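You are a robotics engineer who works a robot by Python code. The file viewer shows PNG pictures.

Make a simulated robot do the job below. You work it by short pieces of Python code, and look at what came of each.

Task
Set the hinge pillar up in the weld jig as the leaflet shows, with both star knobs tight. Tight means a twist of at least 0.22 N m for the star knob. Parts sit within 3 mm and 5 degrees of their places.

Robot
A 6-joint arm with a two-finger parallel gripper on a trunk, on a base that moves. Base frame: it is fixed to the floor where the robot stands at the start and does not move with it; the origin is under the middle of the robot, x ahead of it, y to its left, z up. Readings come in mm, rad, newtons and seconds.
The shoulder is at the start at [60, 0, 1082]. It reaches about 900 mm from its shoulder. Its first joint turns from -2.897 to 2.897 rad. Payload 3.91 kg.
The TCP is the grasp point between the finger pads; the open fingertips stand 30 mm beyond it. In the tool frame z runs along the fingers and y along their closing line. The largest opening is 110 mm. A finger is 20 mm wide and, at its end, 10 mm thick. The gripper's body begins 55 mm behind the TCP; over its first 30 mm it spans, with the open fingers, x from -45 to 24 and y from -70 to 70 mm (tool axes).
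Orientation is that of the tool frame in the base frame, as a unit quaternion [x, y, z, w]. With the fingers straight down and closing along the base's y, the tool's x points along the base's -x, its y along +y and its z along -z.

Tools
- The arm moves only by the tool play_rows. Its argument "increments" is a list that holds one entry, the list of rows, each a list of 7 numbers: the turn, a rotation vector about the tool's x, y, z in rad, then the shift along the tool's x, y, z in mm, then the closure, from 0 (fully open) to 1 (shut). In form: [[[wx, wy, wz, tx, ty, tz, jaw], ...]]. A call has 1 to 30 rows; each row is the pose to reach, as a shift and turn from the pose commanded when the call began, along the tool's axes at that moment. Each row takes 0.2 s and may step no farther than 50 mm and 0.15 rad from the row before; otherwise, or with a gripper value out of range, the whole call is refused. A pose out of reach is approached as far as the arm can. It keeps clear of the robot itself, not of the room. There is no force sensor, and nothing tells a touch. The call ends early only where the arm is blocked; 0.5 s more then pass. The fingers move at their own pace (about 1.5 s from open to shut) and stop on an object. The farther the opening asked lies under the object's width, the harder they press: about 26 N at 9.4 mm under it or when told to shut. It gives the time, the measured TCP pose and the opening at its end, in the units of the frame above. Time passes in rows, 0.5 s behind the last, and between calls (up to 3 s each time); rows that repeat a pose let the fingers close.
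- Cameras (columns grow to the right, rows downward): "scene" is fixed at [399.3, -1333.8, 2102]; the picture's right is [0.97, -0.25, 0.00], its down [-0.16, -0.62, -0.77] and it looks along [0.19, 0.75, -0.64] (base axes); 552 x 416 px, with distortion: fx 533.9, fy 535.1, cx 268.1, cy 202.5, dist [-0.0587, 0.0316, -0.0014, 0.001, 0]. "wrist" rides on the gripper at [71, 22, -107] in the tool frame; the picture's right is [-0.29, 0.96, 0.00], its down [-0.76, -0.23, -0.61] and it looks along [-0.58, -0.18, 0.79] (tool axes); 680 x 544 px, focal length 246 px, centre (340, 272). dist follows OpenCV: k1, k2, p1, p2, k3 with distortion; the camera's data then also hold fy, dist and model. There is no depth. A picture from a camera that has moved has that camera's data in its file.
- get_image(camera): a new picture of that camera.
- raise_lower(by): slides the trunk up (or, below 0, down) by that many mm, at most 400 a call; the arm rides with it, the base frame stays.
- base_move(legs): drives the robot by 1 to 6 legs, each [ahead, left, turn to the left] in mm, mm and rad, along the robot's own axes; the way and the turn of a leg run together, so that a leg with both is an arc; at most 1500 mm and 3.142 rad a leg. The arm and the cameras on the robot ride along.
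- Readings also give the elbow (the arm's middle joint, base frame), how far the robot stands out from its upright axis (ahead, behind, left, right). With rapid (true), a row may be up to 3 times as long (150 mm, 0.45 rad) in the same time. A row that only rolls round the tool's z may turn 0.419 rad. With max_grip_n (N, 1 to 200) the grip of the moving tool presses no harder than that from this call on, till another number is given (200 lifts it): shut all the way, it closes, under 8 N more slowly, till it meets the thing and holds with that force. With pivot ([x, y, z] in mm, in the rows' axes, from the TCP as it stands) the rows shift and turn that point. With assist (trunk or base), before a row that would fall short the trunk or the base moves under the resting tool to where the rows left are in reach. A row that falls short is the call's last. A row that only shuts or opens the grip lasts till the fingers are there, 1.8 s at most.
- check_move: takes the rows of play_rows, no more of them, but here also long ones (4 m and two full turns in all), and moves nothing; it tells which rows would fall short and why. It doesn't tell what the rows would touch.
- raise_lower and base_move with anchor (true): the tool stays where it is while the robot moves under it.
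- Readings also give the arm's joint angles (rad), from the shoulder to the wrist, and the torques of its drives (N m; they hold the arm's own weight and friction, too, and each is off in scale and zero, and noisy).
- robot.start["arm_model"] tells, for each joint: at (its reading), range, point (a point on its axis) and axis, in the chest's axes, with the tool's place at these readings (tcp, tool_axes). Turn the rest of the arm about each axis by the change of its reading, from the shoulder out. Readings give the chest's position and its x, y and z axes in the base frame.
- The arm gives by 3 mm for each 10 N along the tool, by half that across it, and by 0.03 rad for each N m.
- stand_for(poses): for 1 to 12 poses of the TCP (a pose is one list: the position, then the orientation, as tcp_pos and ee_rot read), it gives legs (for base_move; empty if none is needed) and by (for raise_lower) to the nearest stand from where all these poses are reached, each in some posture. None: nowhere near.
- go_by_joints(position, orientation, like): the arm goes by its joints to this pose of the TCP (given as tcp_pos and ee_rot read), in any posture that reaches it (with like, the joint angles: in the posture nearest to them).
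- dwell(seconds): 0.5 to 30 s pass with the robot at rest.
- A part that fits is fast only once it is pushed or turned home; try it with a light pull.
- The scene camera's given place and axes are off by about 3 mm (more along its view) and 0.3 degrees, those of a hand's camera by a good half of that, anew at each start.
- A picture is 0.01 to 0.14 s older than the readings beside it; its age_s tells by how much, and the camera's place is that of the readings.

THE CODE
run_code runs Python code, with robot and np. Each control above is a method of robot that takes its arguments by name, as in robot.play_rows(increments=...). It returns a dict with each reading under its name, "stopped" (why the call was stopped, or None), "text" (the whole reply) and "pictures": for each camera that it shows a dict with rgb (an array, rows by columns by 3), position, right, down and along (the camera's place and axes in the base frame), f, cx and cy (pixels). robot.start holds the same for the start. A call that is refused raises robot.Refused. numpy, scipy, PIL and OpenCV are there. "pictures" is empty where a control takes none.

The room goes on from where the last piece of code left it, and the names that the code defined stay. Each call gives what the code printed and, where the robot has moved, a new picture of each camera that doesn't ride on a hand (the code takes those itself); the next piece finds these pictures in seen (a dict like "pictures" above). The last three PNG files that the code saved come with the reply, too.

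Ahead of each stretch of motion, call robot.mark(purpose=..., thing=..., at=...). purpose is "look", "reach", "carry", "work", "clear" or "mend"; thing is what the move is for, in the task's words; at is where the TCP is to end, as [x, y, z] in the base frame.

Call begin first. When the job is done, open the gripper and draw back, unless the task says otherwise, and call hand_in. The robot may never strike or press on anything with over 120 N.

Request:
begin()

```text
The code runs in /workdir/runs/start0.
t: 0.0
tcp_pos: [316.6, -152.8, 1217.4]
ee_rot: [-0.001, 1.0, 0.0, 0.0]
finger_gap: 110.1
joint angles: [0.539, -0.024, 0.0, 1.569, 0.0, 1.595, -0.541]
joint torques: [0.08, -5.71, -0.65, -6.74, -0.02, -0.04, 0.0]
elbow: [25.8, 20.3, 1444.1]
trunk travel left (down, up): [-522.0, 68.0]
robot x, y, heading: [0.0, 1.9, -0.0]
stands out: [369.0, 296.0, 296.0, 296.0]
chest position: [0.3, 0.1, 1082.0]
chest axes: [[1.0, 0.0, -0.0001], [0.0, 1.0, -0.0003], [0.0001, 0.0003, 1.0]]
at 0 s; pictures: scene
```

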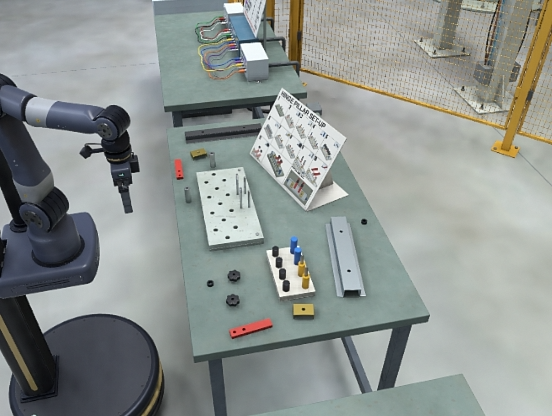

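```python
import json
from PIL import Image
print({k:(v if k not in('pictures',) else list(v)) for k,v in robot.start.items()})
s=robot.get_image(camera='scene'); w=robot.get_image(camera='wrist')
print(s.keys()); 
S=s['pictures']['scene']; W=w['pictures']['wrist']
print({k:v for k,v in S.items() if k!='rgb'}); print({k:v for k,v in W.items() if k!='rgb'})
Image.fromarray(S['rgb']).resize((1656,1248),Image.LANCZOS).save('s.png')
Image.fromarray(W['rgb']).resize((1360,1088),Image.LANCZOS).save('w.png')
```

```text
{'stopped': None, 'text': 't: 0.0\ntcp_pos: [316.6, -152.8, 1217.4]\nee_rot: [-0.001, 1.0, 0.0, 0.0]\nfinger_gap: 110.1\njoint angles: [0.539, -0.024, 0.0, 1.569, 0.0, 1.595, -0.541]\njoint torques: [0.08, -5.71, -0.65, -6.74, -0.02, -0.04, 0.0]\nelbow: [25.8, 20.3, 1444.1]\ntrunk travel left (down, up): [-522.0, 68.0]\nrobot x, y, heading: [0.0, 1.9, -0.0]\nstands out: [369.0, 296.0, 296.0, 296.0]\nchest position: [0.3, 0.1, 1082.0]\nchest axes: [[1.0, 0.0, -0.0001], [0.0, 1.0, -0.0003], [0.0001, 0.0003, 1.0]]', 't': 0.0, 'tcp_pos': [316.6, -152.8, 1217.4], 'ee_rot': [-0.001, 1.0, 0.0, 0.0], 'finger_gap': 110.1, 'joint angles': [0.539, -0.024, 0.0, 1.569, 0.0, 1.595, -0.541], 'joint torques': [0.08, -5.71, -0.65, -6.74, -0.02, -0.04, 0.0], 'elbow': [25.8, 20.3, 1444.1], 'trunk travel left (down, up)': [-522.0, 68.0], 'robot x, y, heading': [0.0, 1.9, -0.0], 'stands out': [369.0, 296.0, 296.0, 296.0], 'chest position': [0.3, 0.1, 1082.0], 'chest axes': [[1.0, 0.0, -0.0001], [0.0, 1.0, -0.0003], [0.0001, 0.0003, 1.0]], 'pictures': ['scene', 'wrist'], 'arm_model': {'at': [0.54018, -0.02374, 0.0, 1.56975, -0.00017, 1.59541, -0.54035], 'range': [[-2.86234, 2.86234], [-1.46608, 2.05949], [0.0, 0.0], [0.03491, 2.6529], [-2.86234, 2.86234], [-2.00713, 2.00713], [-3.00197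, 3.00197]], 'point': [[60.0, -0.2, -165.5], [59.9, -0.3, 0.2], [57.7, 1.0, 109.3], [26.8, 19.5, 363.4], [119.6, -36.2, 336.0], [315.5, -153.6, 341.6], [315.5, -153.6, 271.6]], 'axis': [[0.0001, 0.0003, -1.0], [0.5142, 0.8576, 0.0002], [0.0, 0.0, 0.0], [0.5142, 0.8576, 0.0002], [0.8574, -0.5141, 0.0246], [0.5143, 0.8576, 0.0001], [0.0001, 0.0001, -1.0]], 'slides': [False, False, False, False, False, False, False], 'tcp': [315.5, -153.6, 136.6], 'tool_axes': [[-1.0, -0.0002, -0.0001], [-0.0002, 1.0, 0.0001], [0.0001, 0.0001, -1.0]]}}
dict_keys(['stopped', 'text', 'taken', 'pictures'])
{'position': array([  399.3, -1333.8,  2102. ]), 'right': array([ 0.969 , -0.2469,  0.    ]), 'down': array([-0.1573, -0.6173, -0.7708]), 'along': array([ 0.1903,  0.747 , -0.6371]), 'f': 533.9, 'cx': 268.1, 'cy': 202.5, 'fy': 535.1, 'dist': array([-0.0587,  0.0316, -0.0014,  0.001 ,  0.    ]), 'model': 'radial', 'age_s': 0.115}
{'position': array([ 245.2, -132.2, 1326.4]), 'right': array([ 0.2908,  0.9568, -0.0027]), 'down': array([ 0.76  , -0.2293,  0.6081]), 'along': array([ 0.5812, -0.1788, -0.7939]), 'f': 246.1, 'cx': 340.0, 'cy': 272.0, 'age_s': 0.115}
at 0 s; pictures: s.png, w.png
```

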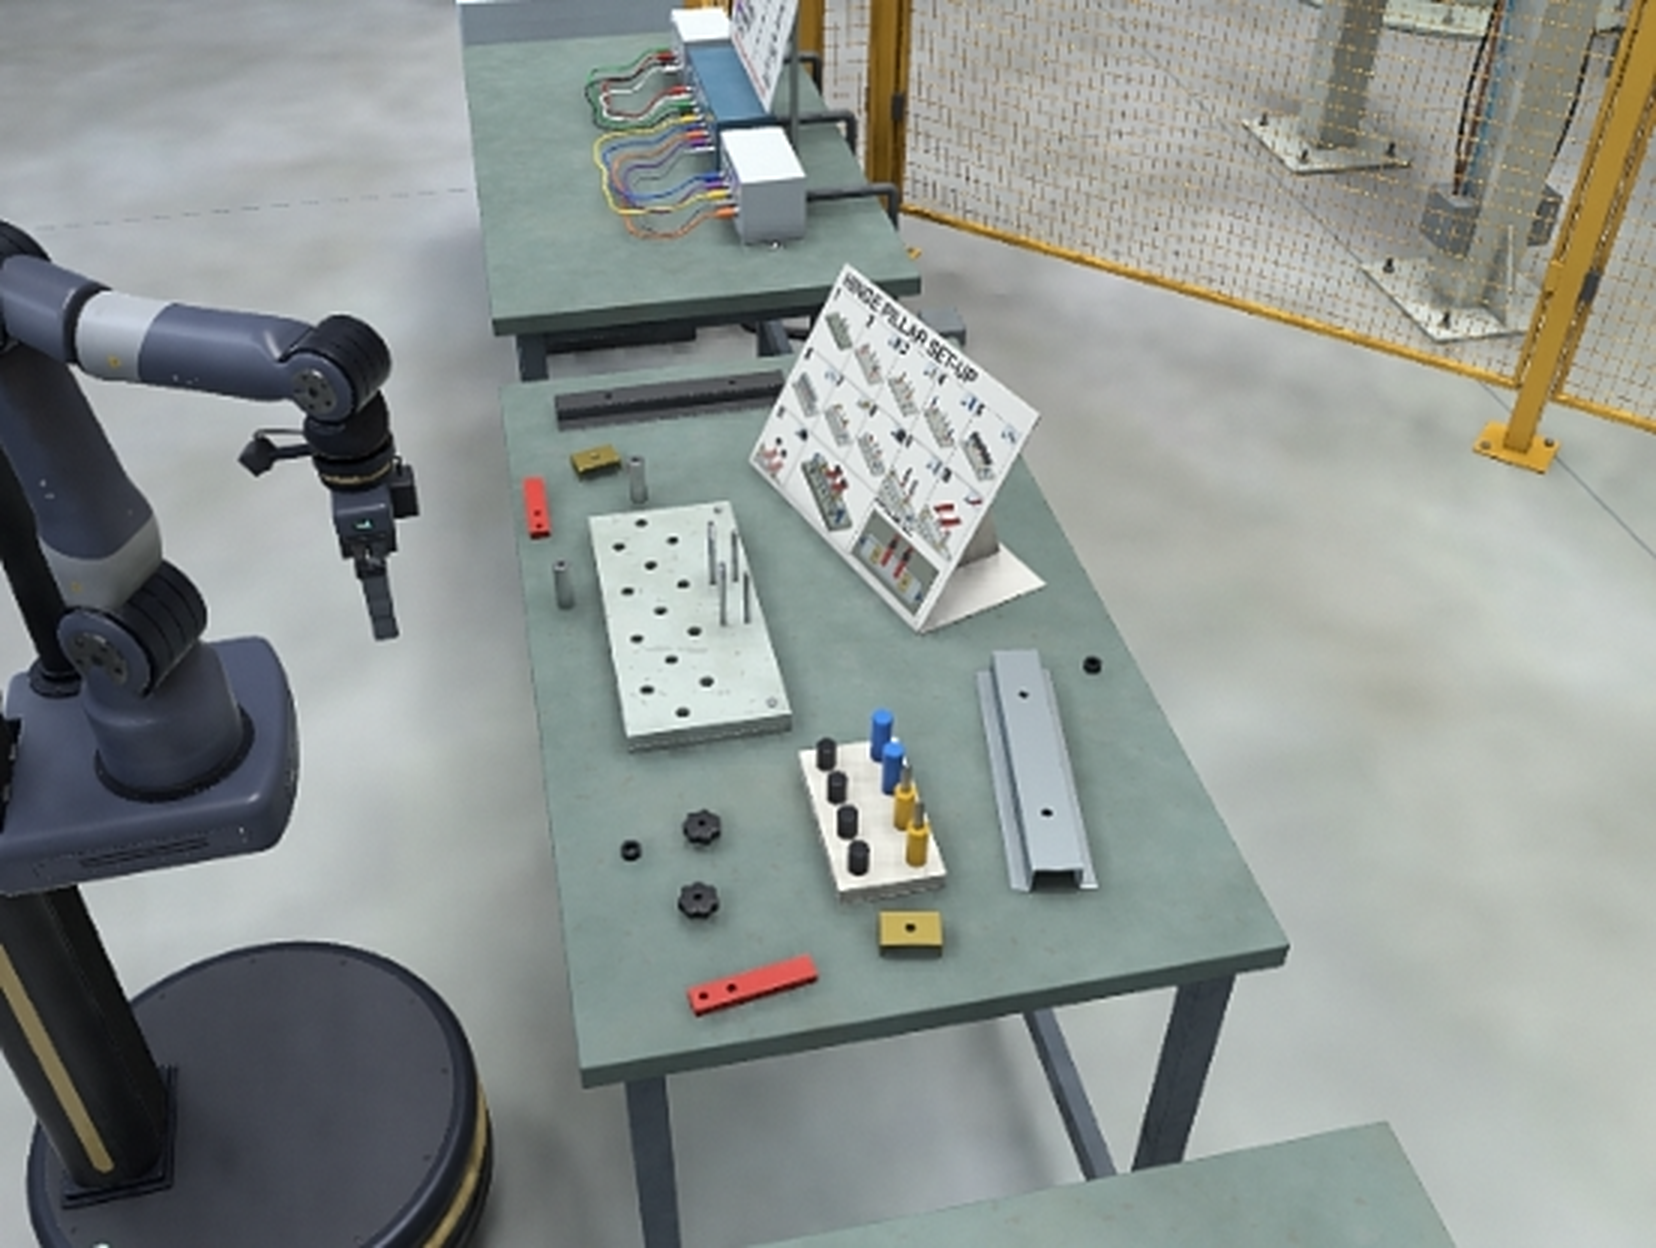

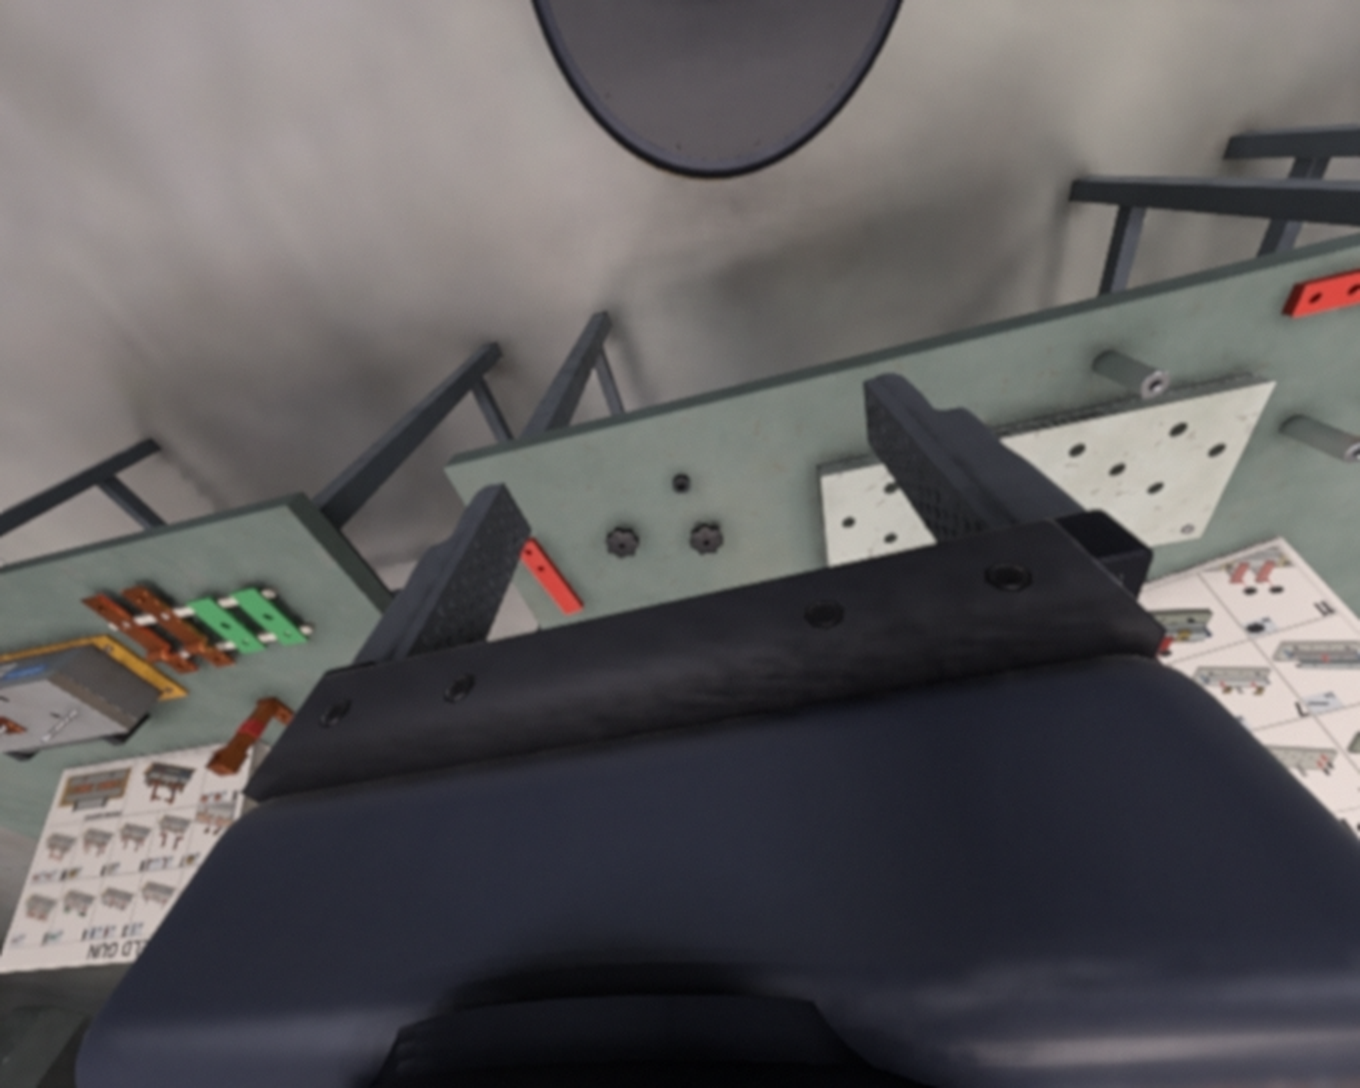

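```python
import cv2, pickle
from scipy.spatial.transform import Rotation as Rot
from scipy.optimize import least_squares
from PIL import ImageDraw
np.set_printoptions(precision=2,suppress=True,linewidth=150)
def camR(C):
    R=np.array([C['right'],C['down'],C['along']],float).T
    u,_,vt=np.linalg.svd(R); return u@vt
def Kd(C):
    return np.array([[C['f'],0,C['cx']],[0,C.get('fy',C['f']),C['cy']],[0,0,1.]]), np.array(C.get('dist',np.zeros(5)),float)
def ray(C,u,v):
    K,d=Kd(C); p=cv2.undistortPoints(np.array([[[u,v]]],float),K,d)[0,0]
    r=camR(C)@np.array([p[0],p[1],1.]); return r/np.linalg.norm(r)
def onz(C,u,v,z):
    r=ray(C,u,v); o=np.array(C['position'],float); return o+r*(z-o[2])/r[2]
def proj(C,P):
    P=np.atleast_2d(np.array(P,float)); K,d=Kd(C)
    q=(P-np.array(C['position']))@camR(C)
    return cv2.projectPoints(q,np.zeros(3),np.zeros(3),K,d)[0][:,0,:]
def tri(obs):
    A=np.zeros((3,3));b=np.zeros(3)
    for C,u,v in obs:
        r=ray(C,u,v);M=np.eye(3)-np.outer(r,r);A+=M;b+=M@np.array(C['position'])
    P=np.linalg.solve(A,b)
    return P,[float(np.round(np.linalg.norm(proj(C,P)[0]-[u,v]),2)) for C,u,v in obs]
def crop(C,x0,y0,x1,y1,k,name,grid=10,pts=None):
    im=Image.fromarray(C['rgb']).crop((x0,y0,x1,y1)).resize(((x1-x0)*k,(y1-y0)*k),Image.BICUBIC)
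    d=ImageDraw.Draw(im)
    if grid:
        for x in range((x0//grid+1)*grid,x1,grid):
            X=(x-x0+.5)*k; d.line([X,0,X,8],fill=(255,255,0)); d.text((X+2,8),str(x),fill=(255,255,0))
        for y in range((y0//grid+1)*grid,y1,grid):
            Y=(y-y0+.5)*k; d.line([0,Y,8,Y],fill=(255,255,0)); d.text((10,Y-5),str(y),fill=(255,255,0))
    if pts is not None:
        for u,v in pts:
            X=(u-x0+.5)*k;Y=(v-y0+.5)*k; d.ellipse([X-2,Y-2,X+2,Y+2],fill=(255,0,255))
    im.save(name)
S0,W0=S,W
s3=lambda x,y:((x+.5)/3-.5,(y+.5)/3-.5)
w2=lambda x,y:((x+.5)/2-.5,(y+.5)/2-.5)
for n,a,b in [('table corner',(582,1071),(447,466)),('knob1',(702,826),(707,538)),('knob2',(698,898),(622,542)),('ring',(630,848),(681,484)),('plate c',(628,737),(821,476)),('plate c2',(588,517),(1276,381)),('spacer',(561,565),(1155,383)),('leaf BL',(750,462),(1283,538))]:
    print(n,tri([(S,*s3(*a)),(W,*w2(*b))]))
crop(S,240,80,360,220,9,'a.png')
crop(S,160,110,290,260,8,'b.png')
crop(S,195,205,385,345,7,'c.png')
```

```text
table corner (array([ 415.14, -454.  ,  846.88]), [1.33, 1.77])
knob1 (array([ 577.51, -203.65,  869.41]), [0.59, 0.79])
knob2 (array([ 553.93, -299.16,  870.87]), [0.5, 0.64])
ring (array([ 500.83, -212.29,  866.37]), [0.88, 1.26])
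plate c (array([523.17, -69.94, 885.32]), [0.63, 1.0])
plate c2 (array([536.15, 318.84, 899.86]), [0.13, 0.37])
spacer (array([488.36, 193.15, 929.22]), [0.3, 0.75])
leaf BL (array([771.9 , 433.21, 868.8 ]), [0.05, 0.13])
at 0 s; pictures: a.png, b.png, c.png
```

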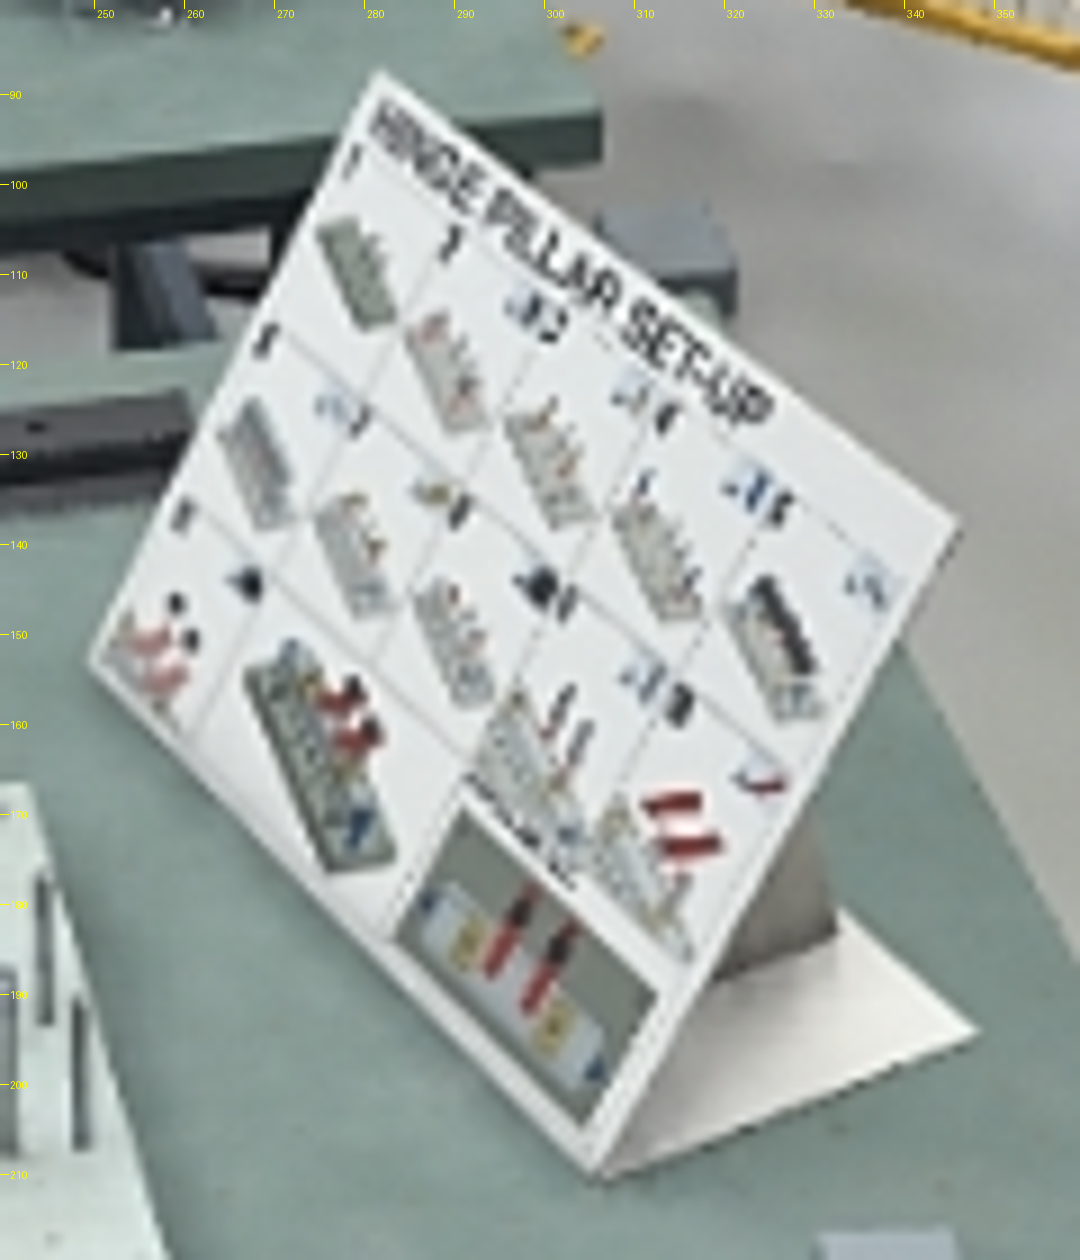

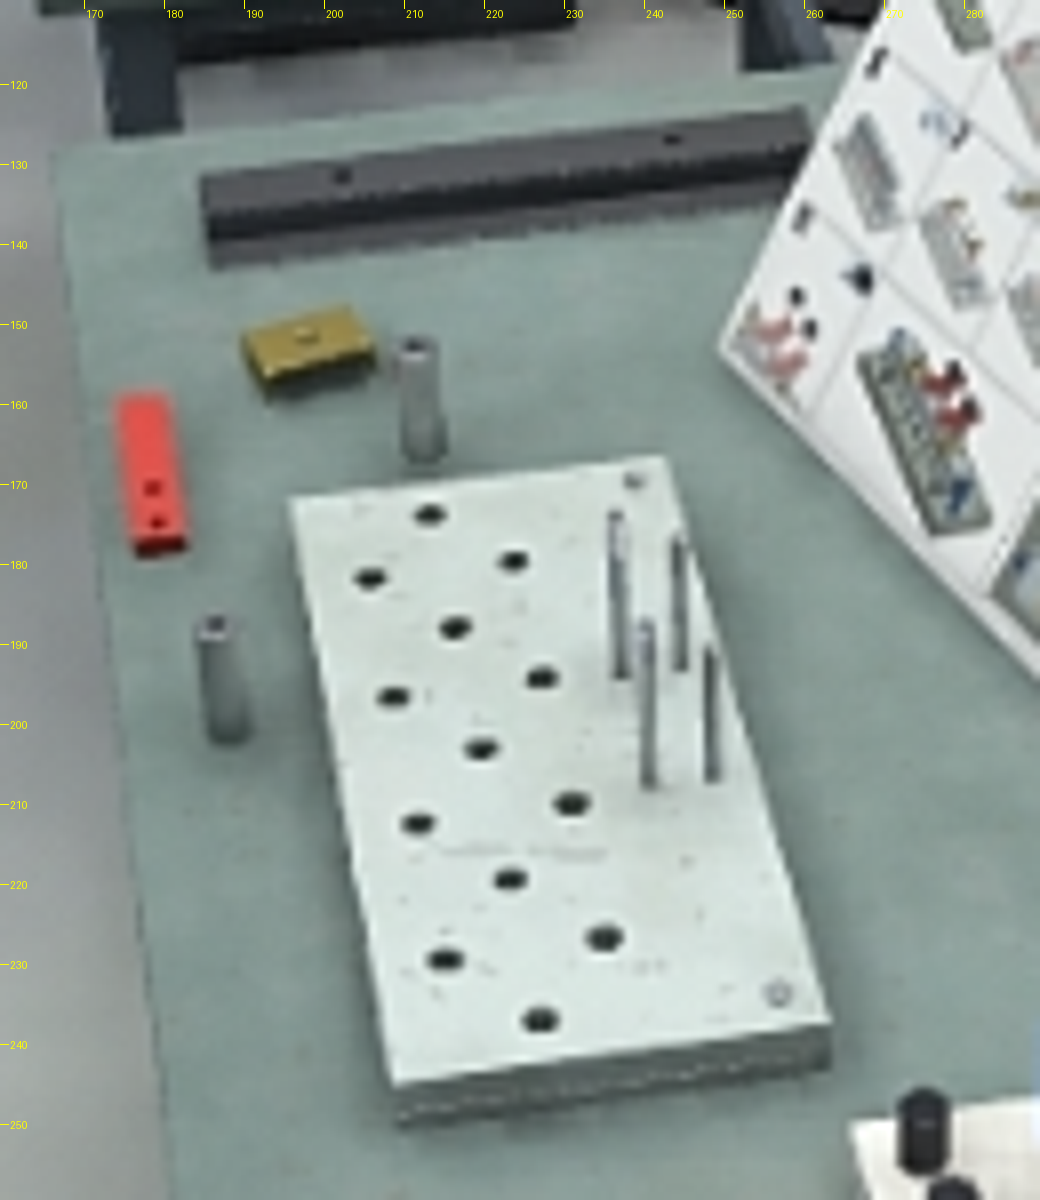

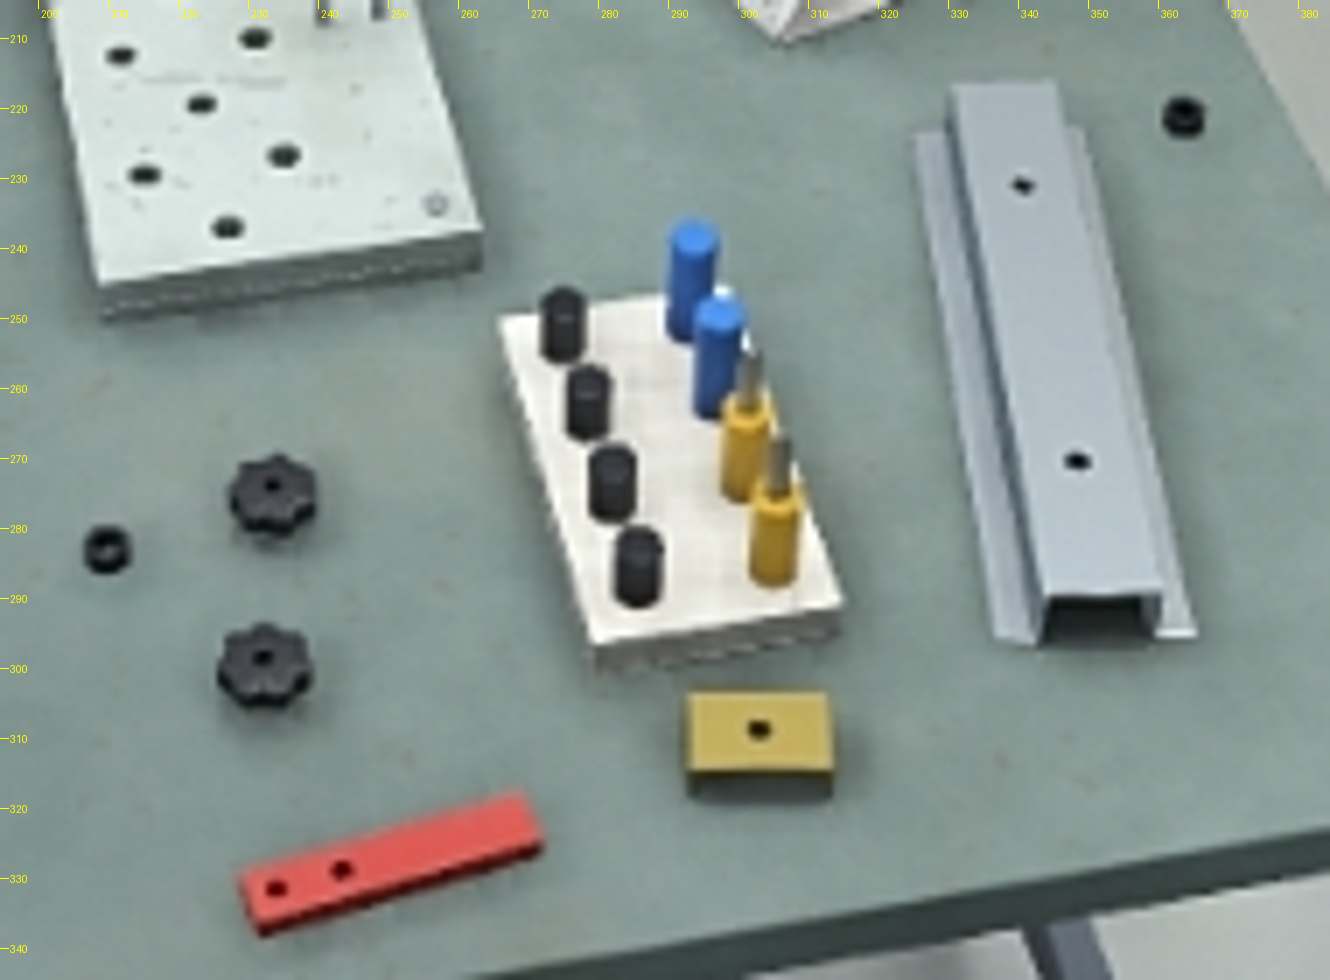

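```python
c=lambda X,Y,x0,y0,k:((X)/k+x0-.5,(Y)/k+y0-.5)
px=[c(378,70,240,80,9),c(962,520,240,80,9),c(598,1180,240,80,9),c(86,660,240,80,9)]
zt=855
BL=onz(S,*px[3],zt+2);BR=onz(S,*px[2],zt+2)
e=(BR-BL)/np.linalg.norm(BR-BL); n=np.cross([0,0,1],e)
def f(p):
    up=np.cos(p[0])*np.array([0,0,1])+np.sin(p[0])*n
    return np.r_[proj(S,BL+p[1]*up)[0]-px[0],proj(S,BR+p[1]*up)[0]-px[1]]
r=least_squares(f,[0.3,300]);print(BL,BR,np.linalg.norm(BR-BL),e,n,r.x,r.fun)
up=np.cos(r.x[0])*np.array([0,0,1])+np.sin(r.x[0])*n; Hh=r.x[1]
print(BL+Hh*up,BR+Hh*up)
for nme,p,z in [('dark beam h1',(202,131),885),('dark beam h2',(243,126.5),885),('y1',(197.5,151),870),('red1',(178,168),865),('sp1',(211,152.5),925),('sp2',(186,187.5),925),('light h1',(340.5,230.5),885),('light h2',(348,270),885),('ring2',(363,220),865),('y2',(302.5,308.5),870),('red2',(250,326),865),('blk1',(274.5,247),910),('blue1',(293,238),930),('stud',(236.3,194),885),('stud',(244,193),885),('stud',(240,208),885),('stud',(248,207),885)]:
    print(nme,onz(S,*p,z))
print(robot.start['arm_model'])
```

```text
[774.28 456.3  857.  ] [891.77  48.11 857.  ] 424.7646356157472 [ 0.28 -0.96  0.  ] [ 0.96  0.28 -0.  ] [  0.53 300.71] [-0.15 -0.38  0.16  0.37]
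[ 919.73  498.17 1116.84] [1037.22   89.97 1116.84]
dark beam h1 [607.03 626.95 885.  ]
dark beam h2 [784.69 618.81 885.  ]
y1 [568.08 503.2  870.  ]
red1 [476.31 411.42 865.  ]
sp1 [610.22 397.69 925.  ]
sp2 [486.19 200.58 925.  ]
light h1 [ 962.65 -110.28  885.  ]
light h2 [ 922.39 -286.96  885.  ]
ring2 [1067.23  -58.67  865.  ]
y2 [ 744.81 -385.41  870.  ]
red2 [ 582.52 -405.26  865.  ]
blk1 [ 720.3  -156.39  910.  ]
blue1 [ 782.58 -151.19  930.  ]
stud [662.38 168.87 885.  ]
stud [690.87 167.64 885.  ]
stud [659.06  88.16 885.  ]
stud [687.68  86.53 885.  ]
{'at': [0.54018, -0.02374, 0.0, 1.56975, -0.00017, 1.59541, -0.54035], 'range': [[-2.86234, 2.86234], [-1.46608, 2.05949], [0.0, 0.0], [0.03491, 2.6529], [-2.86234, 2.86234], [-2.00713, 2.00713], [-3.00197, 3.00197]], 'point': [[60.0, -0.2, -165.5], [59.9, -0.3, 0.2], [57.7, 1.0, 109.3], [26.8, 19.5, 363.4], [119.6, -36.2, 336.0], [315.5, -153.6, 341.6], [315.5, -153.6, 271.6]], 'axis': [[0.0001, 0.0003, -1.0], [0.5142, 0.8576, 0.0002], [0.0, 0.0, 0.0], [0.5142, 0.8576, 0.0002], [0.8574, -0.5141, 0.0246], [0.5143, 0.8576, 0.0001], [0.0001, 0.0001, -1.0]], 'slides': [False, False, False, False, False, False, False], 'tcp': [315.5, -153.6, 136.6], 'tool_axes': [[-1.0, -0.0002, -0.0001], [-0.0002, 1.0, 0.0001], [0.0001, 0.0001, -1.0]]}
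at 0 s; pictures: none, as the robot has not moved
```

```python
from scipy.spatial.transform import Slerp
AM=robot.start['arm_model']
def fk(q):
    T=np.eye(4); pts=[]
    for i in range(7):
        a=np.array(AM['axis'][i]);p=np.array(AM['point'][i])
        pts.append((T@np.r_[p,1])[:3])
        if np.linalg.norm(a)<.5: continue
        R=Rot.from_rotvec(a/np.linalg.norm(a)*(q[i]-AM['at'][i])).as_matrix()
        M=np.eye(4);M[:3,:3]=R;M[:3,3]=p-R@p;T=T@M
    return (T@np.r_[AM['tcp'],1])[:3],T[:3,:3]@np.array(AM['tool_axes']).T,np.array(pts)
RG=np.array(AM['range']);JI=[0,1,3,4,5,6]
def ik(p,R,chest=(0,0,1082),head=0,q0=None):
    Rc=Rot.from_euler('z',head).as_matrix(); p=Rc.T@(np.array(p)-chest);R=Rc.T@R
    q0=np.array(AM['at'] if q0 is None else q0,float)
    def f(x):
        q=np.zeros(7);q[JI]=x;P,Q,_=fk(q)
        return np.r_[P-p,200*Rot.from_matrix(Q.T@R).as_rotvec()]
    r=least_squares(f,np.clip(q0[JI],RG[JI,0]+1e-3,RG[JI,1]-1e-3),bounds=(RG[JI,0],RG[JI,1]))
    q=np.zeros(7);q[JI]=r.x;return q,float(np.linalg.norm(r.fun))
R0=np.diag([-1.,1,-1])
def Rz(a): return Rot.from_euler('z',a,degrees=True).as_matrix()
def Rdown(yaw=0,tilt=0):
    # yaw about base z; tilt>0: fingers point outward (away from the camera side)
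    return Rz(yaw)@Rot.from_euler('y',-tilt,degrees=True).as_matrix()@R0
st=dict(p=np.array([315.8,-153.5,1218.6]),R=R0.copy(),jaw=0.,last=robot.start)
LOG=[];PICS={}
def path(wps,v=45.,w=0.13,blend=25.,ease=True):
    # wps: list of (p,R,jaw[,speed]); returns absolute poses, one per row
    P=[st['p']];Q=[st['R']];J=[st['jaw']];V=[]
    for x in wps:
        P.append(np.array(x[0],float) if x[0] is not None else P[-1]);Q.append(x[1] if len(x)>1 and x[1] is not None else Q[-1]);J.append(x[2] if len(x)>2 and x[2] is not None else J[-1]);V.append(x[3] if len(x)>3 else v)
    Ts=[0.]
    for i in range(len(V)):
        d=np.linalg.norm(P[i+1]-P[i]);a=Rot.from_matrix(Q[i].T@Q[i+1]).magnitude()
        Ts.append(Ts[-1]+max(d/V[i],a/w,0.3))
    Ts=np.array(Ts);P=np.array(P);sl=Slerp(Ts,Rot.from_matrix(np.array(Q)))
    def pos(t):
        p=np.array([np.interp(t,Ts,P[:,k]) for k in range(3)])
        for i in range(1,len(Ts)-1):
            v0=(P[i]-P[i-1])/(Ts[i]-Ts[i-1]);v1=(P[i+1]-P[i])/(Ts[i+1]-Ts[i])
            h=min((Ts[i]-Ts[i-1])/2,(Ts[i+1]-Ts[i])/2,blend/max(np.linalg.norm(v0),np.linalg.norm(v1),1e-6))
            if h>0 and abs(t-Ts[i])<h: p=p+(v1-v0)*(h-abs(t-Ts[i]))**2/(4*h)
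        return p
    T=Ts[-1]
    if ease and T>1.5:
        n=int(np.ceil(T+1.0)); wts=np.ones(n);wts[0]=.5;wts[-1]=.5; ts=np.cumsum(wts)/wts.sum()*T
    else:
        n=max(1,int(np.ceil(T)));ts=np.arange(1,n+1)/n*T
    ts=np.minimum(ts,T)
    return [(pos(t),sl(t).as_matrix(),float(np.interp(t,Ts,J))) for t in ts]
def rows(ps):
    return [[*map(float,Rot.from_matrix(st['R'].T@R).as_rotvec()),*map(float,st['R'].T@(p-st['p'])),float(np.clip(j,0,1))] for p,R,j in ps]
def show(r):
    Rm=Rot.from_quat(r['ee_rot']).as_matrix()
    print('t',r['t'],'tcp',r['tcp_pos'],'d',np.array(r['tcp_pos'])-st['p'],'drot',np.degrees(Rot.from_matrix(Rm@st['R'].T).as_rotvec()),'gap',r['finger_gap'],'stopped',r['stopped'])
    print('   q',r['joint angles'],'tau',r['joint torques'],'chest',r['chest position'])
def play(ps,quiet=False,**kw):
    while ps:
        ch,ps=ps[:30],ps[30:]
        r=robot.play_rows(increments=[rows(ch)],**kw)
        st['p'],st['R'],st['jaw']=ch[-1][0].copy(),ch[-1][1].copy(),ch[-1][2];st['last']=r
        LOG.append((st['p'].copy(),st['R'].copy(),st['jaw'],{k:v for k,v in r.items() if k!='pictures'}))
        if not quiet or r['stopped']: show(r)
        if r['stopped']:
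            print(r['text']); raise RuntimeError('stopped')
    return r
def go(wps,v=45.,w=0.13,blend=25.,ease=True,**kw): return play(path(wps,v,w,blend,ease),**kw)
def chk(wps):
    ps=[(np.array(x[0],float),x[1],0) for x in wps]
    print(robot.check_move(increments=[rows(ps)])['text'])
def snap(name,cam='wrist'):
    C=robot.get_image(camera=cam)['pictures'][cam]
    C=dict(C);C['cmd']=(st['p'].copy(),st['R'].copy(),st['jaw']);C['rd']={k:v for k,v in st['last'].items() if k!='pictures'}
    PICS[name]=C;return C
def save(C,name,k=2,flip=False):
    im=Image.fromarray(C['rgb']);im=im.resize((im.width*k,im.height*k),Image.BICUBIC)
    (im.rotate(180) if flip else im).save(name)
W0['cmd']=(st['p'].copy(),st['R'].copy(),0);W0['rd']={k:v for k,v in robot.start.items() if k!='pictures'};PICS['w0']=W0
MC=np.array([71,22,-107.]);MR=R0.T@camR(W0)
def simcam(p,R):
    Q=R@MR;return dict(position=p+R@MC,right=Q[:,0],down=Q[:,1],along=Q[:,2],f=246.1,cx=340,cy=272)
Lc=(BL+BR)/2+up*150; Ln=np.cross(e,up);print(Lc,Ln)
def lookpose(a,b,D,pitch,roll=0):
    cam=Lc+a*e+b*up+D*Ln
    z=-Ln*np.cos(np.radians(pitch))-up*np.sin(np.radians(pitch));y=-e;x=np.cross(y,z)
    R=np.array([x,y,z]).T@Rz(roll)
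    return cam-R@MC,R
for prm in [(0,0,290,15,0),(0,0,290,15,-15),(-30,0,270,15,0)]:
    p,R=lookpose(*prm);C=simcam(p,R)
    print(prm,p,C['position'],proj(C,[BL,BR,BR+300*up,BL+300*up]).round().tolist(),ik(p,R))
chk([(p,R)])
for z in (880,900,920): print(z,onz(S,*s3(175,735),z),onz(S,*s3(275,815),z),onz(S,*s3(262,640),z))
```

```text
[905.58 273.09 986.62] [-0.83 -0.24  0.5 ]
(0, 0, 290, 15, 0) [ 791.71  217.42 1106.64] [ 664.76  203.78 1132.58] [[599.0, -145.0], [121.0, 77.0], [245.0, 320.0], [574.0, 247.0]] (array([-0.29,  0.98,  0.  ,  0.67, -0.01,  0.71,  0.02]), 2.6121795712160977e-13)
(0, 0, 290, 15, -15) [ 788.65  236.44 1108.95] [ 664.76  203.78 1132.58] [[592.0, -32.0], [96.0, -7.0], [188.0, 297.0], [509.0, 289.0]] (array([-0.32,  0.99,  0.  ,  0.64, -0.04,  0.73, -0.2 ]), 3.3052786374952855e-13)
(-30, 0, 270, 15, 0) [ 800.02  251.03 1096.57] [ 673.07  237.39 1122.51] [[574.0, -156.0], [78.0, 82.0], [219.0, 332.0], [558.0, 260.0]] (array([-0.34,  1.06,  0.  ,  0.55, -0.06,  0.75,  0.09]), 2.697362505528145e-13)
every row is in reach
880 [ 36.28  58.37 880.  ] [144.53 -91.77 880.  ] [129.54 200.3  880.  ]
900 [ 42.22  35.58 900.  ] [ 148.7 -112.1  900. ] [133.95 175.19 900.  ]
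920 [ 48.16  12.8  920.  ] [ 152.87 -132.43  920.  ] [138.37 150.09 920.  ]
at 0 s; pictures: scene
```

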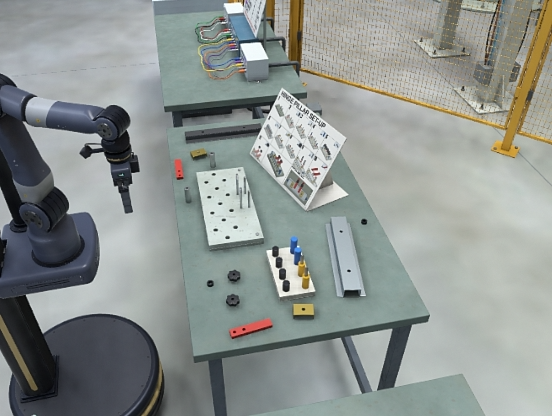

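```python
p,R=lookpose(0,-10,280,18,-10);C=simcam(p,R)
print(p,proj(C,[BL,BR,BR+300*up,BL+300*up]).round().tolist())
robot.mark(purpose='look',thing='leaflet',at=p.tolist())
go([(p,R)])
C=snap('L1');save(C,'w.png',3,True)
```

```text
[ 792.17  230.73 1088.24] [[591.0, -27.0], [113.0, 56.0], [205.0, 328.0], [537.0, 302.0]]
t 3.9 tcp [792.4, 230.3, 1087.2] d [ 0.23 -0.43 -1.04] drot [0.1  0.03 0.09] gap 110.1 stopped None
   q [-0.309, 1.03, 0.0, 0.613, -0.026, 0.768, -0.134] tau [0.4, -24.27, -0.62, -7.7, 0.01, -0.73, -0.02] chest [1.3, -0.1, 1081.8]
at 4 s; pictures: scene
```

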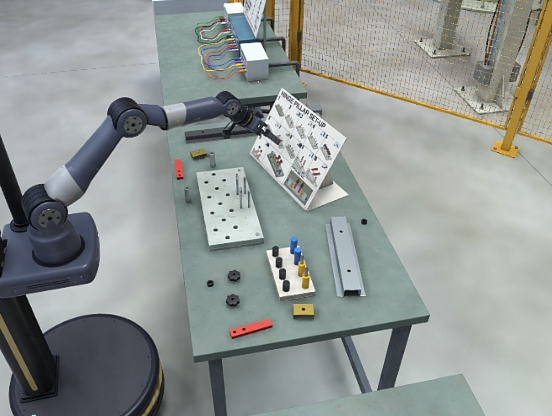

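View /workdir/runs/start0/w.png

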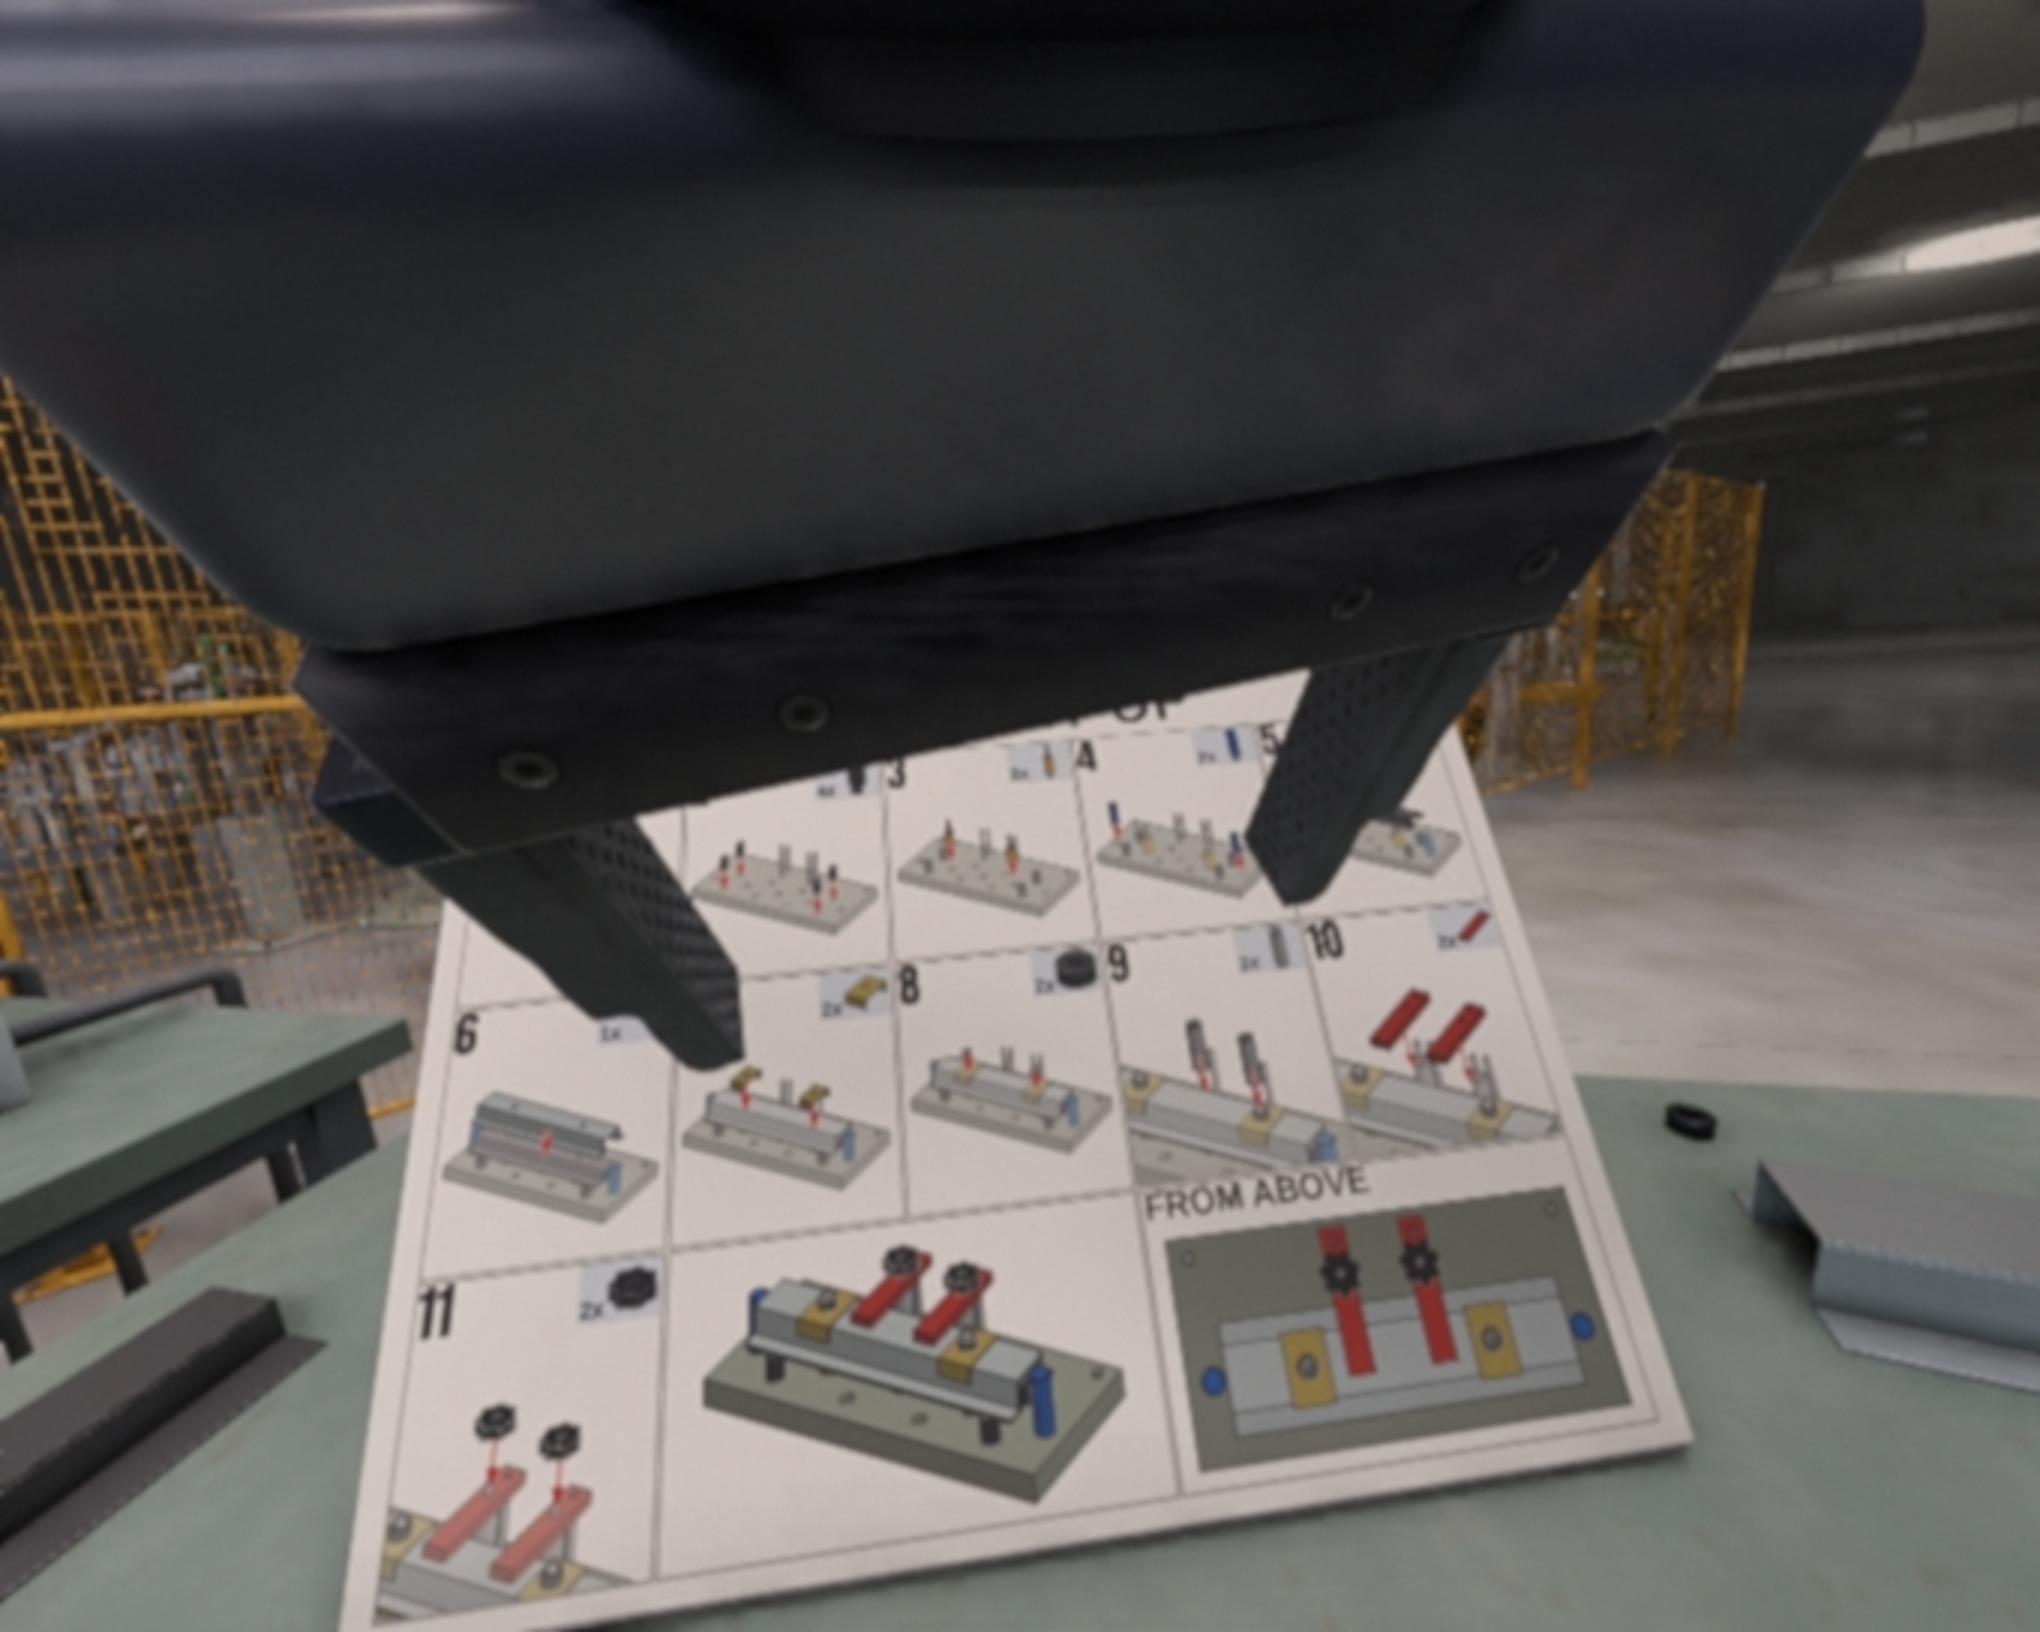

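```python
L1=PICS['L1']
f3=lambda x,y:(679-((x+.5)/3-.5),543-((y+.5)/3-.5))
print(tri([(L1,*f3(1690,1441)),(S0,*px[2])]))
print(tri([(L1,*f3(1690,1118)),(S0,363,220.3)]))
for z in (850,860):
    print(z,[onz(S0,*p,z) for p in [s3(582,1071),s3(500,386),s3(1290,945)]],[onz(W0,*w2(*p),z) for p in [(447,466),(900,356),(1355,249)]])
def rect(C,k=4,x=(-10,435),y=(-5,305)):
    a,b=np.meshgrid(np.arange(x[0],x[1],1/k),np.arange(y[1],y[0],-1/k))
    P=BL+a.reshape(-1,1)*e+b.reshape(-1,1)*up
    q=(P-C['position'])@camR(C);u=(q[:,0]/q[:,2]*C['f']+C['cx']).reshape(a.shape);v=(q[:,1]/q[:,2]*C['f']+C['cy']).reshape(a.shape)
    return cv2.remap(C['rgb'],u.astype('f4'),v.astype('f4'),cv2.INTER_CUBIC)
Image.fromarray(rect(L1)).save('a.png')
for b in [(230,60),(250,60),(265,60)]:
    ch=(b[0],b[1],1140)
    print(b,[ (n,ik(p,Rdown(y,t),ch,q0=[0,.8,0,.9,0,1.4,0])[0][[0,3,6]],round(ik(p,Rdown(y,t),ch,q0=[0,.8,0,.9,0,1.4,0])[1],1)) for n,p,y,t in [('dark',(696,623,900),0,0),('light',(942,-199,900),-13,0),('ring2',(1067,-59,890),0,25),('sp',(486,200,920),0,0)]])
```

```text
(array([893.8 ,  49.07, 857.95]), [3.72, 0.66])
(array([1070.47,  -54.43,  861.23]), [1.45, 0.51])
850 [array([ 411.69, -457.51,  850.  ]), array([462.65, 745.18, 850.  ]), array([1107.26, -486.79,  850.  ])] [array([ 417.66, -451.47,  850.  ]), array([439.76,  23.36, 850.  ]), array([459.67, 388.21, 850.  ])]
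860 [array([ 411.59, -464.51,  860.  ]), array([462.14, 728.58, 860.  ]), array([1101.61, -493.56,  860.  ])] [array([ 414.04, -444.77,  860.  ]), array([435.67,  20.1 , 860.  ]), array([455.17, 377.28, 860.  ])]
(230, 60) [('dark', array([-0.95,  0.12,  0.95]), 0.0), ('light', array([ 0.38,  0.03, -0.15]), 2.5), ('ring2', array([ 0.17,  0.03, -0.2 ]), 3.5), ('sp', array([-0.62,  2.27,  0.62]), 0.0)]
(250, 60) [('dark', array([-0.97,  0.29,  0.97]), 0.0), ('light', array([ 0.39,  0.29, -0.16]), 0.0), ('ring2', array([ 0.18,  0.29, -0.22]), 0.0), ('sp', array([-0.67,  2.32,  0.67]), 0.0)]
(265, 60) [('dark', array([-0.99,  0.39,  0.99]), 0.0), ('light', array([ 0.4 ,  0.44, -0.17]), 0.0), ('ring2', array([ 0.18,  0.45, -0.23]), 0.0), ('sp', array([-0.72,  2.36,  0.72]), 0.0)]
at 4 s; pictures: a.png
```

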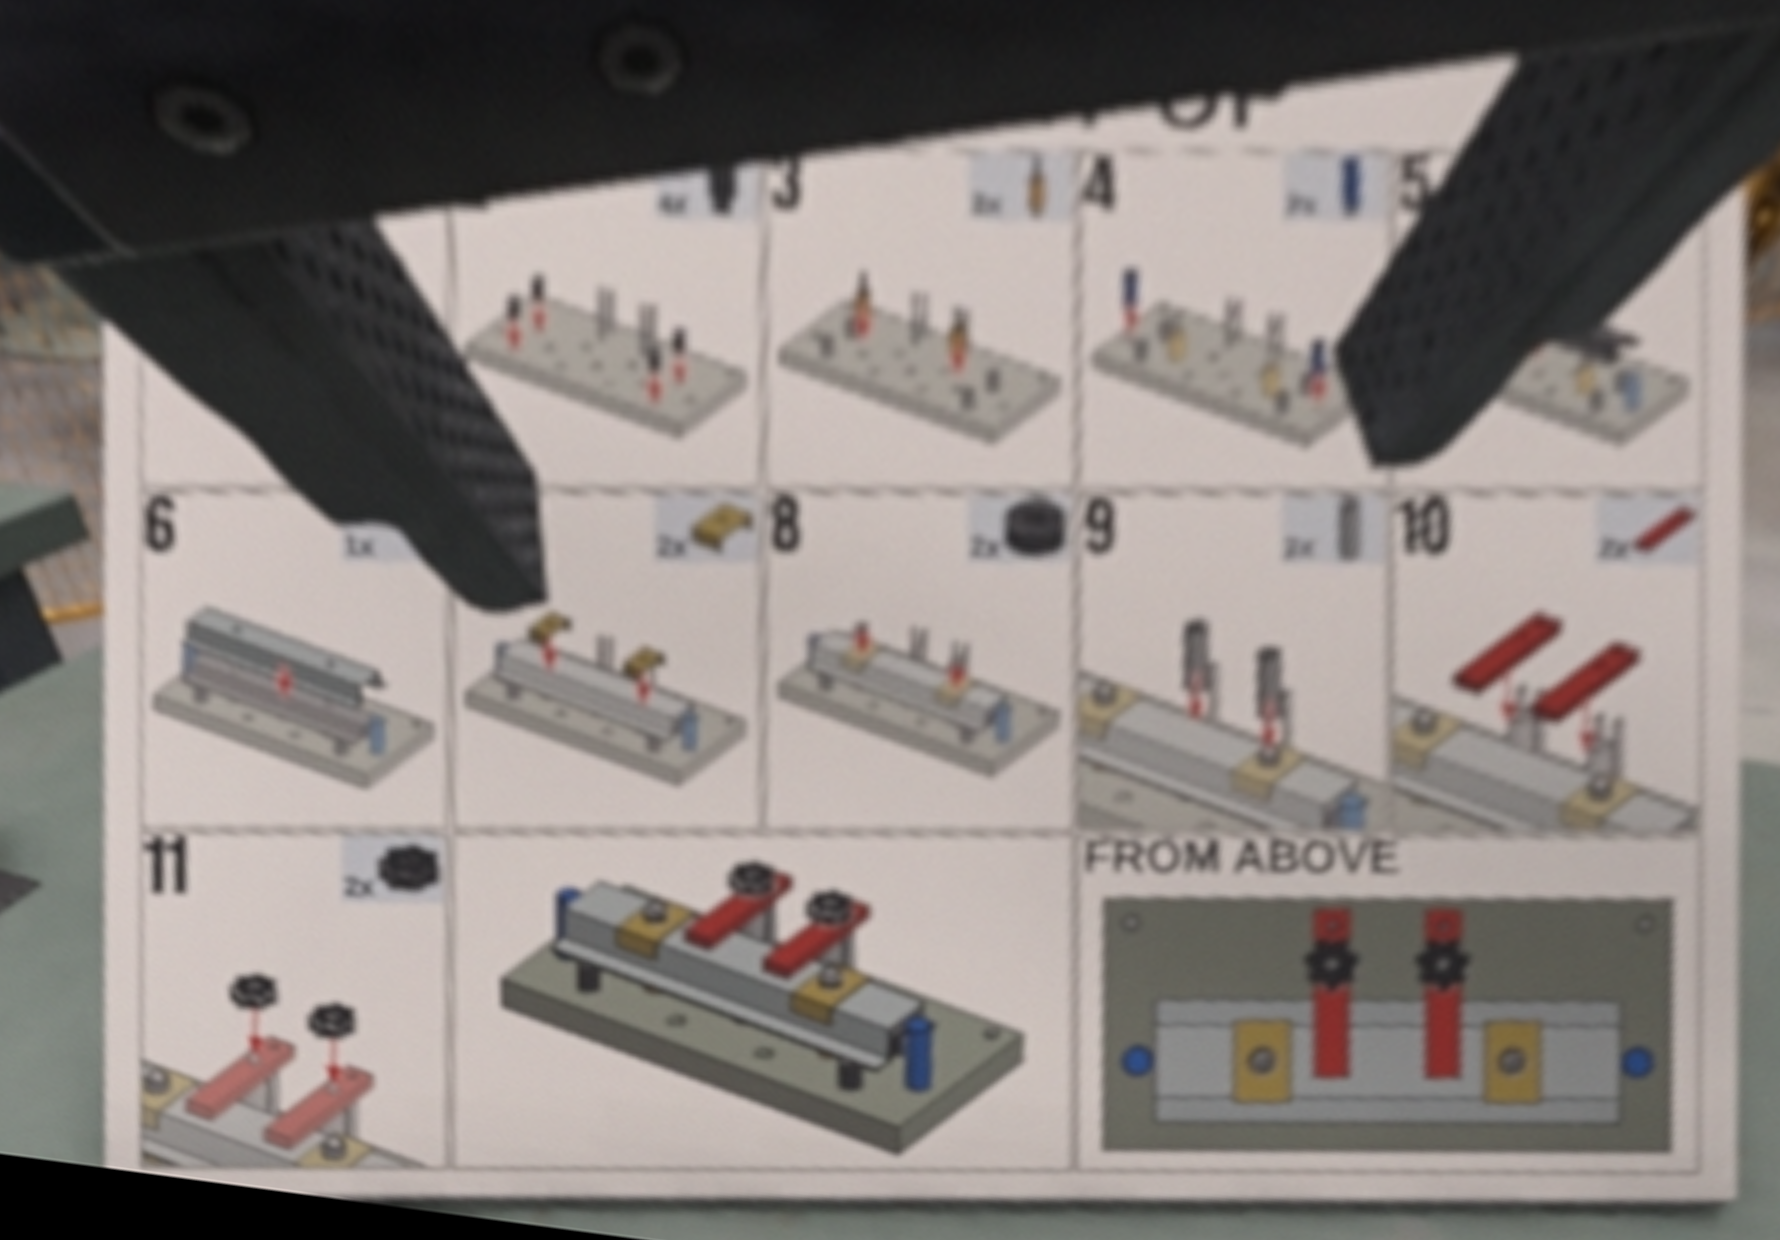

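```python
robot.mark(purpose='reach',thing='rest pin',at=[720,-156,960])
r=robot.base_move(legs=[[255,60,0]],anchor=True)
print(r['text']);st['last']=r;show(r)
C=snap('L2');save(C,'w.png',2,True)
```

```text
t: 9.4
tcp_pos: [783.4, 228.4, 1087.7]
ee_rot: [-0.209, 0.91, 0.017, 0.357]
finger_gap: 110.1
joint angles: [-0.363, 0.34, 0.0, 1.754, -0.173, 0.323, 0.051]
joint torques: [0.0, -12.3, -0.63, -6.16, -0.09, -0.7, 0.05]
elbow: [391.0, 93.0, 1433.8]
trunk travel left (down, up): [-522.0, 68.0]
robot x, y, heading: [247.7, 55.9, -0.003]
stands out: [588.0, 296.0, 296.0, 296.0]
chest position: [245.9, 60.3, 1082.4]
chest axes: [[1.0, -0.0029, -0.0004], [0.0029, 1.0, -0.0007], [0.0004, 0.0007, 1.0]]
t 9.4 tcp [783.4, 228.4, 1087.7] d [-8.77 -2.33 -0.54] drot [-0.1  -0.15 -0.24] gap 110.1 stopped None
   q [-0.363, 0.34, 0.0, 1.754, -0.173, 0.323, 0.051] tau [0.0, -12.3, -0.63, -6.16, -0.09, -0.7, 0.05] chest [245.9, 60.3, 1082.4]
at 9 s; pictures: scene, w.png
```

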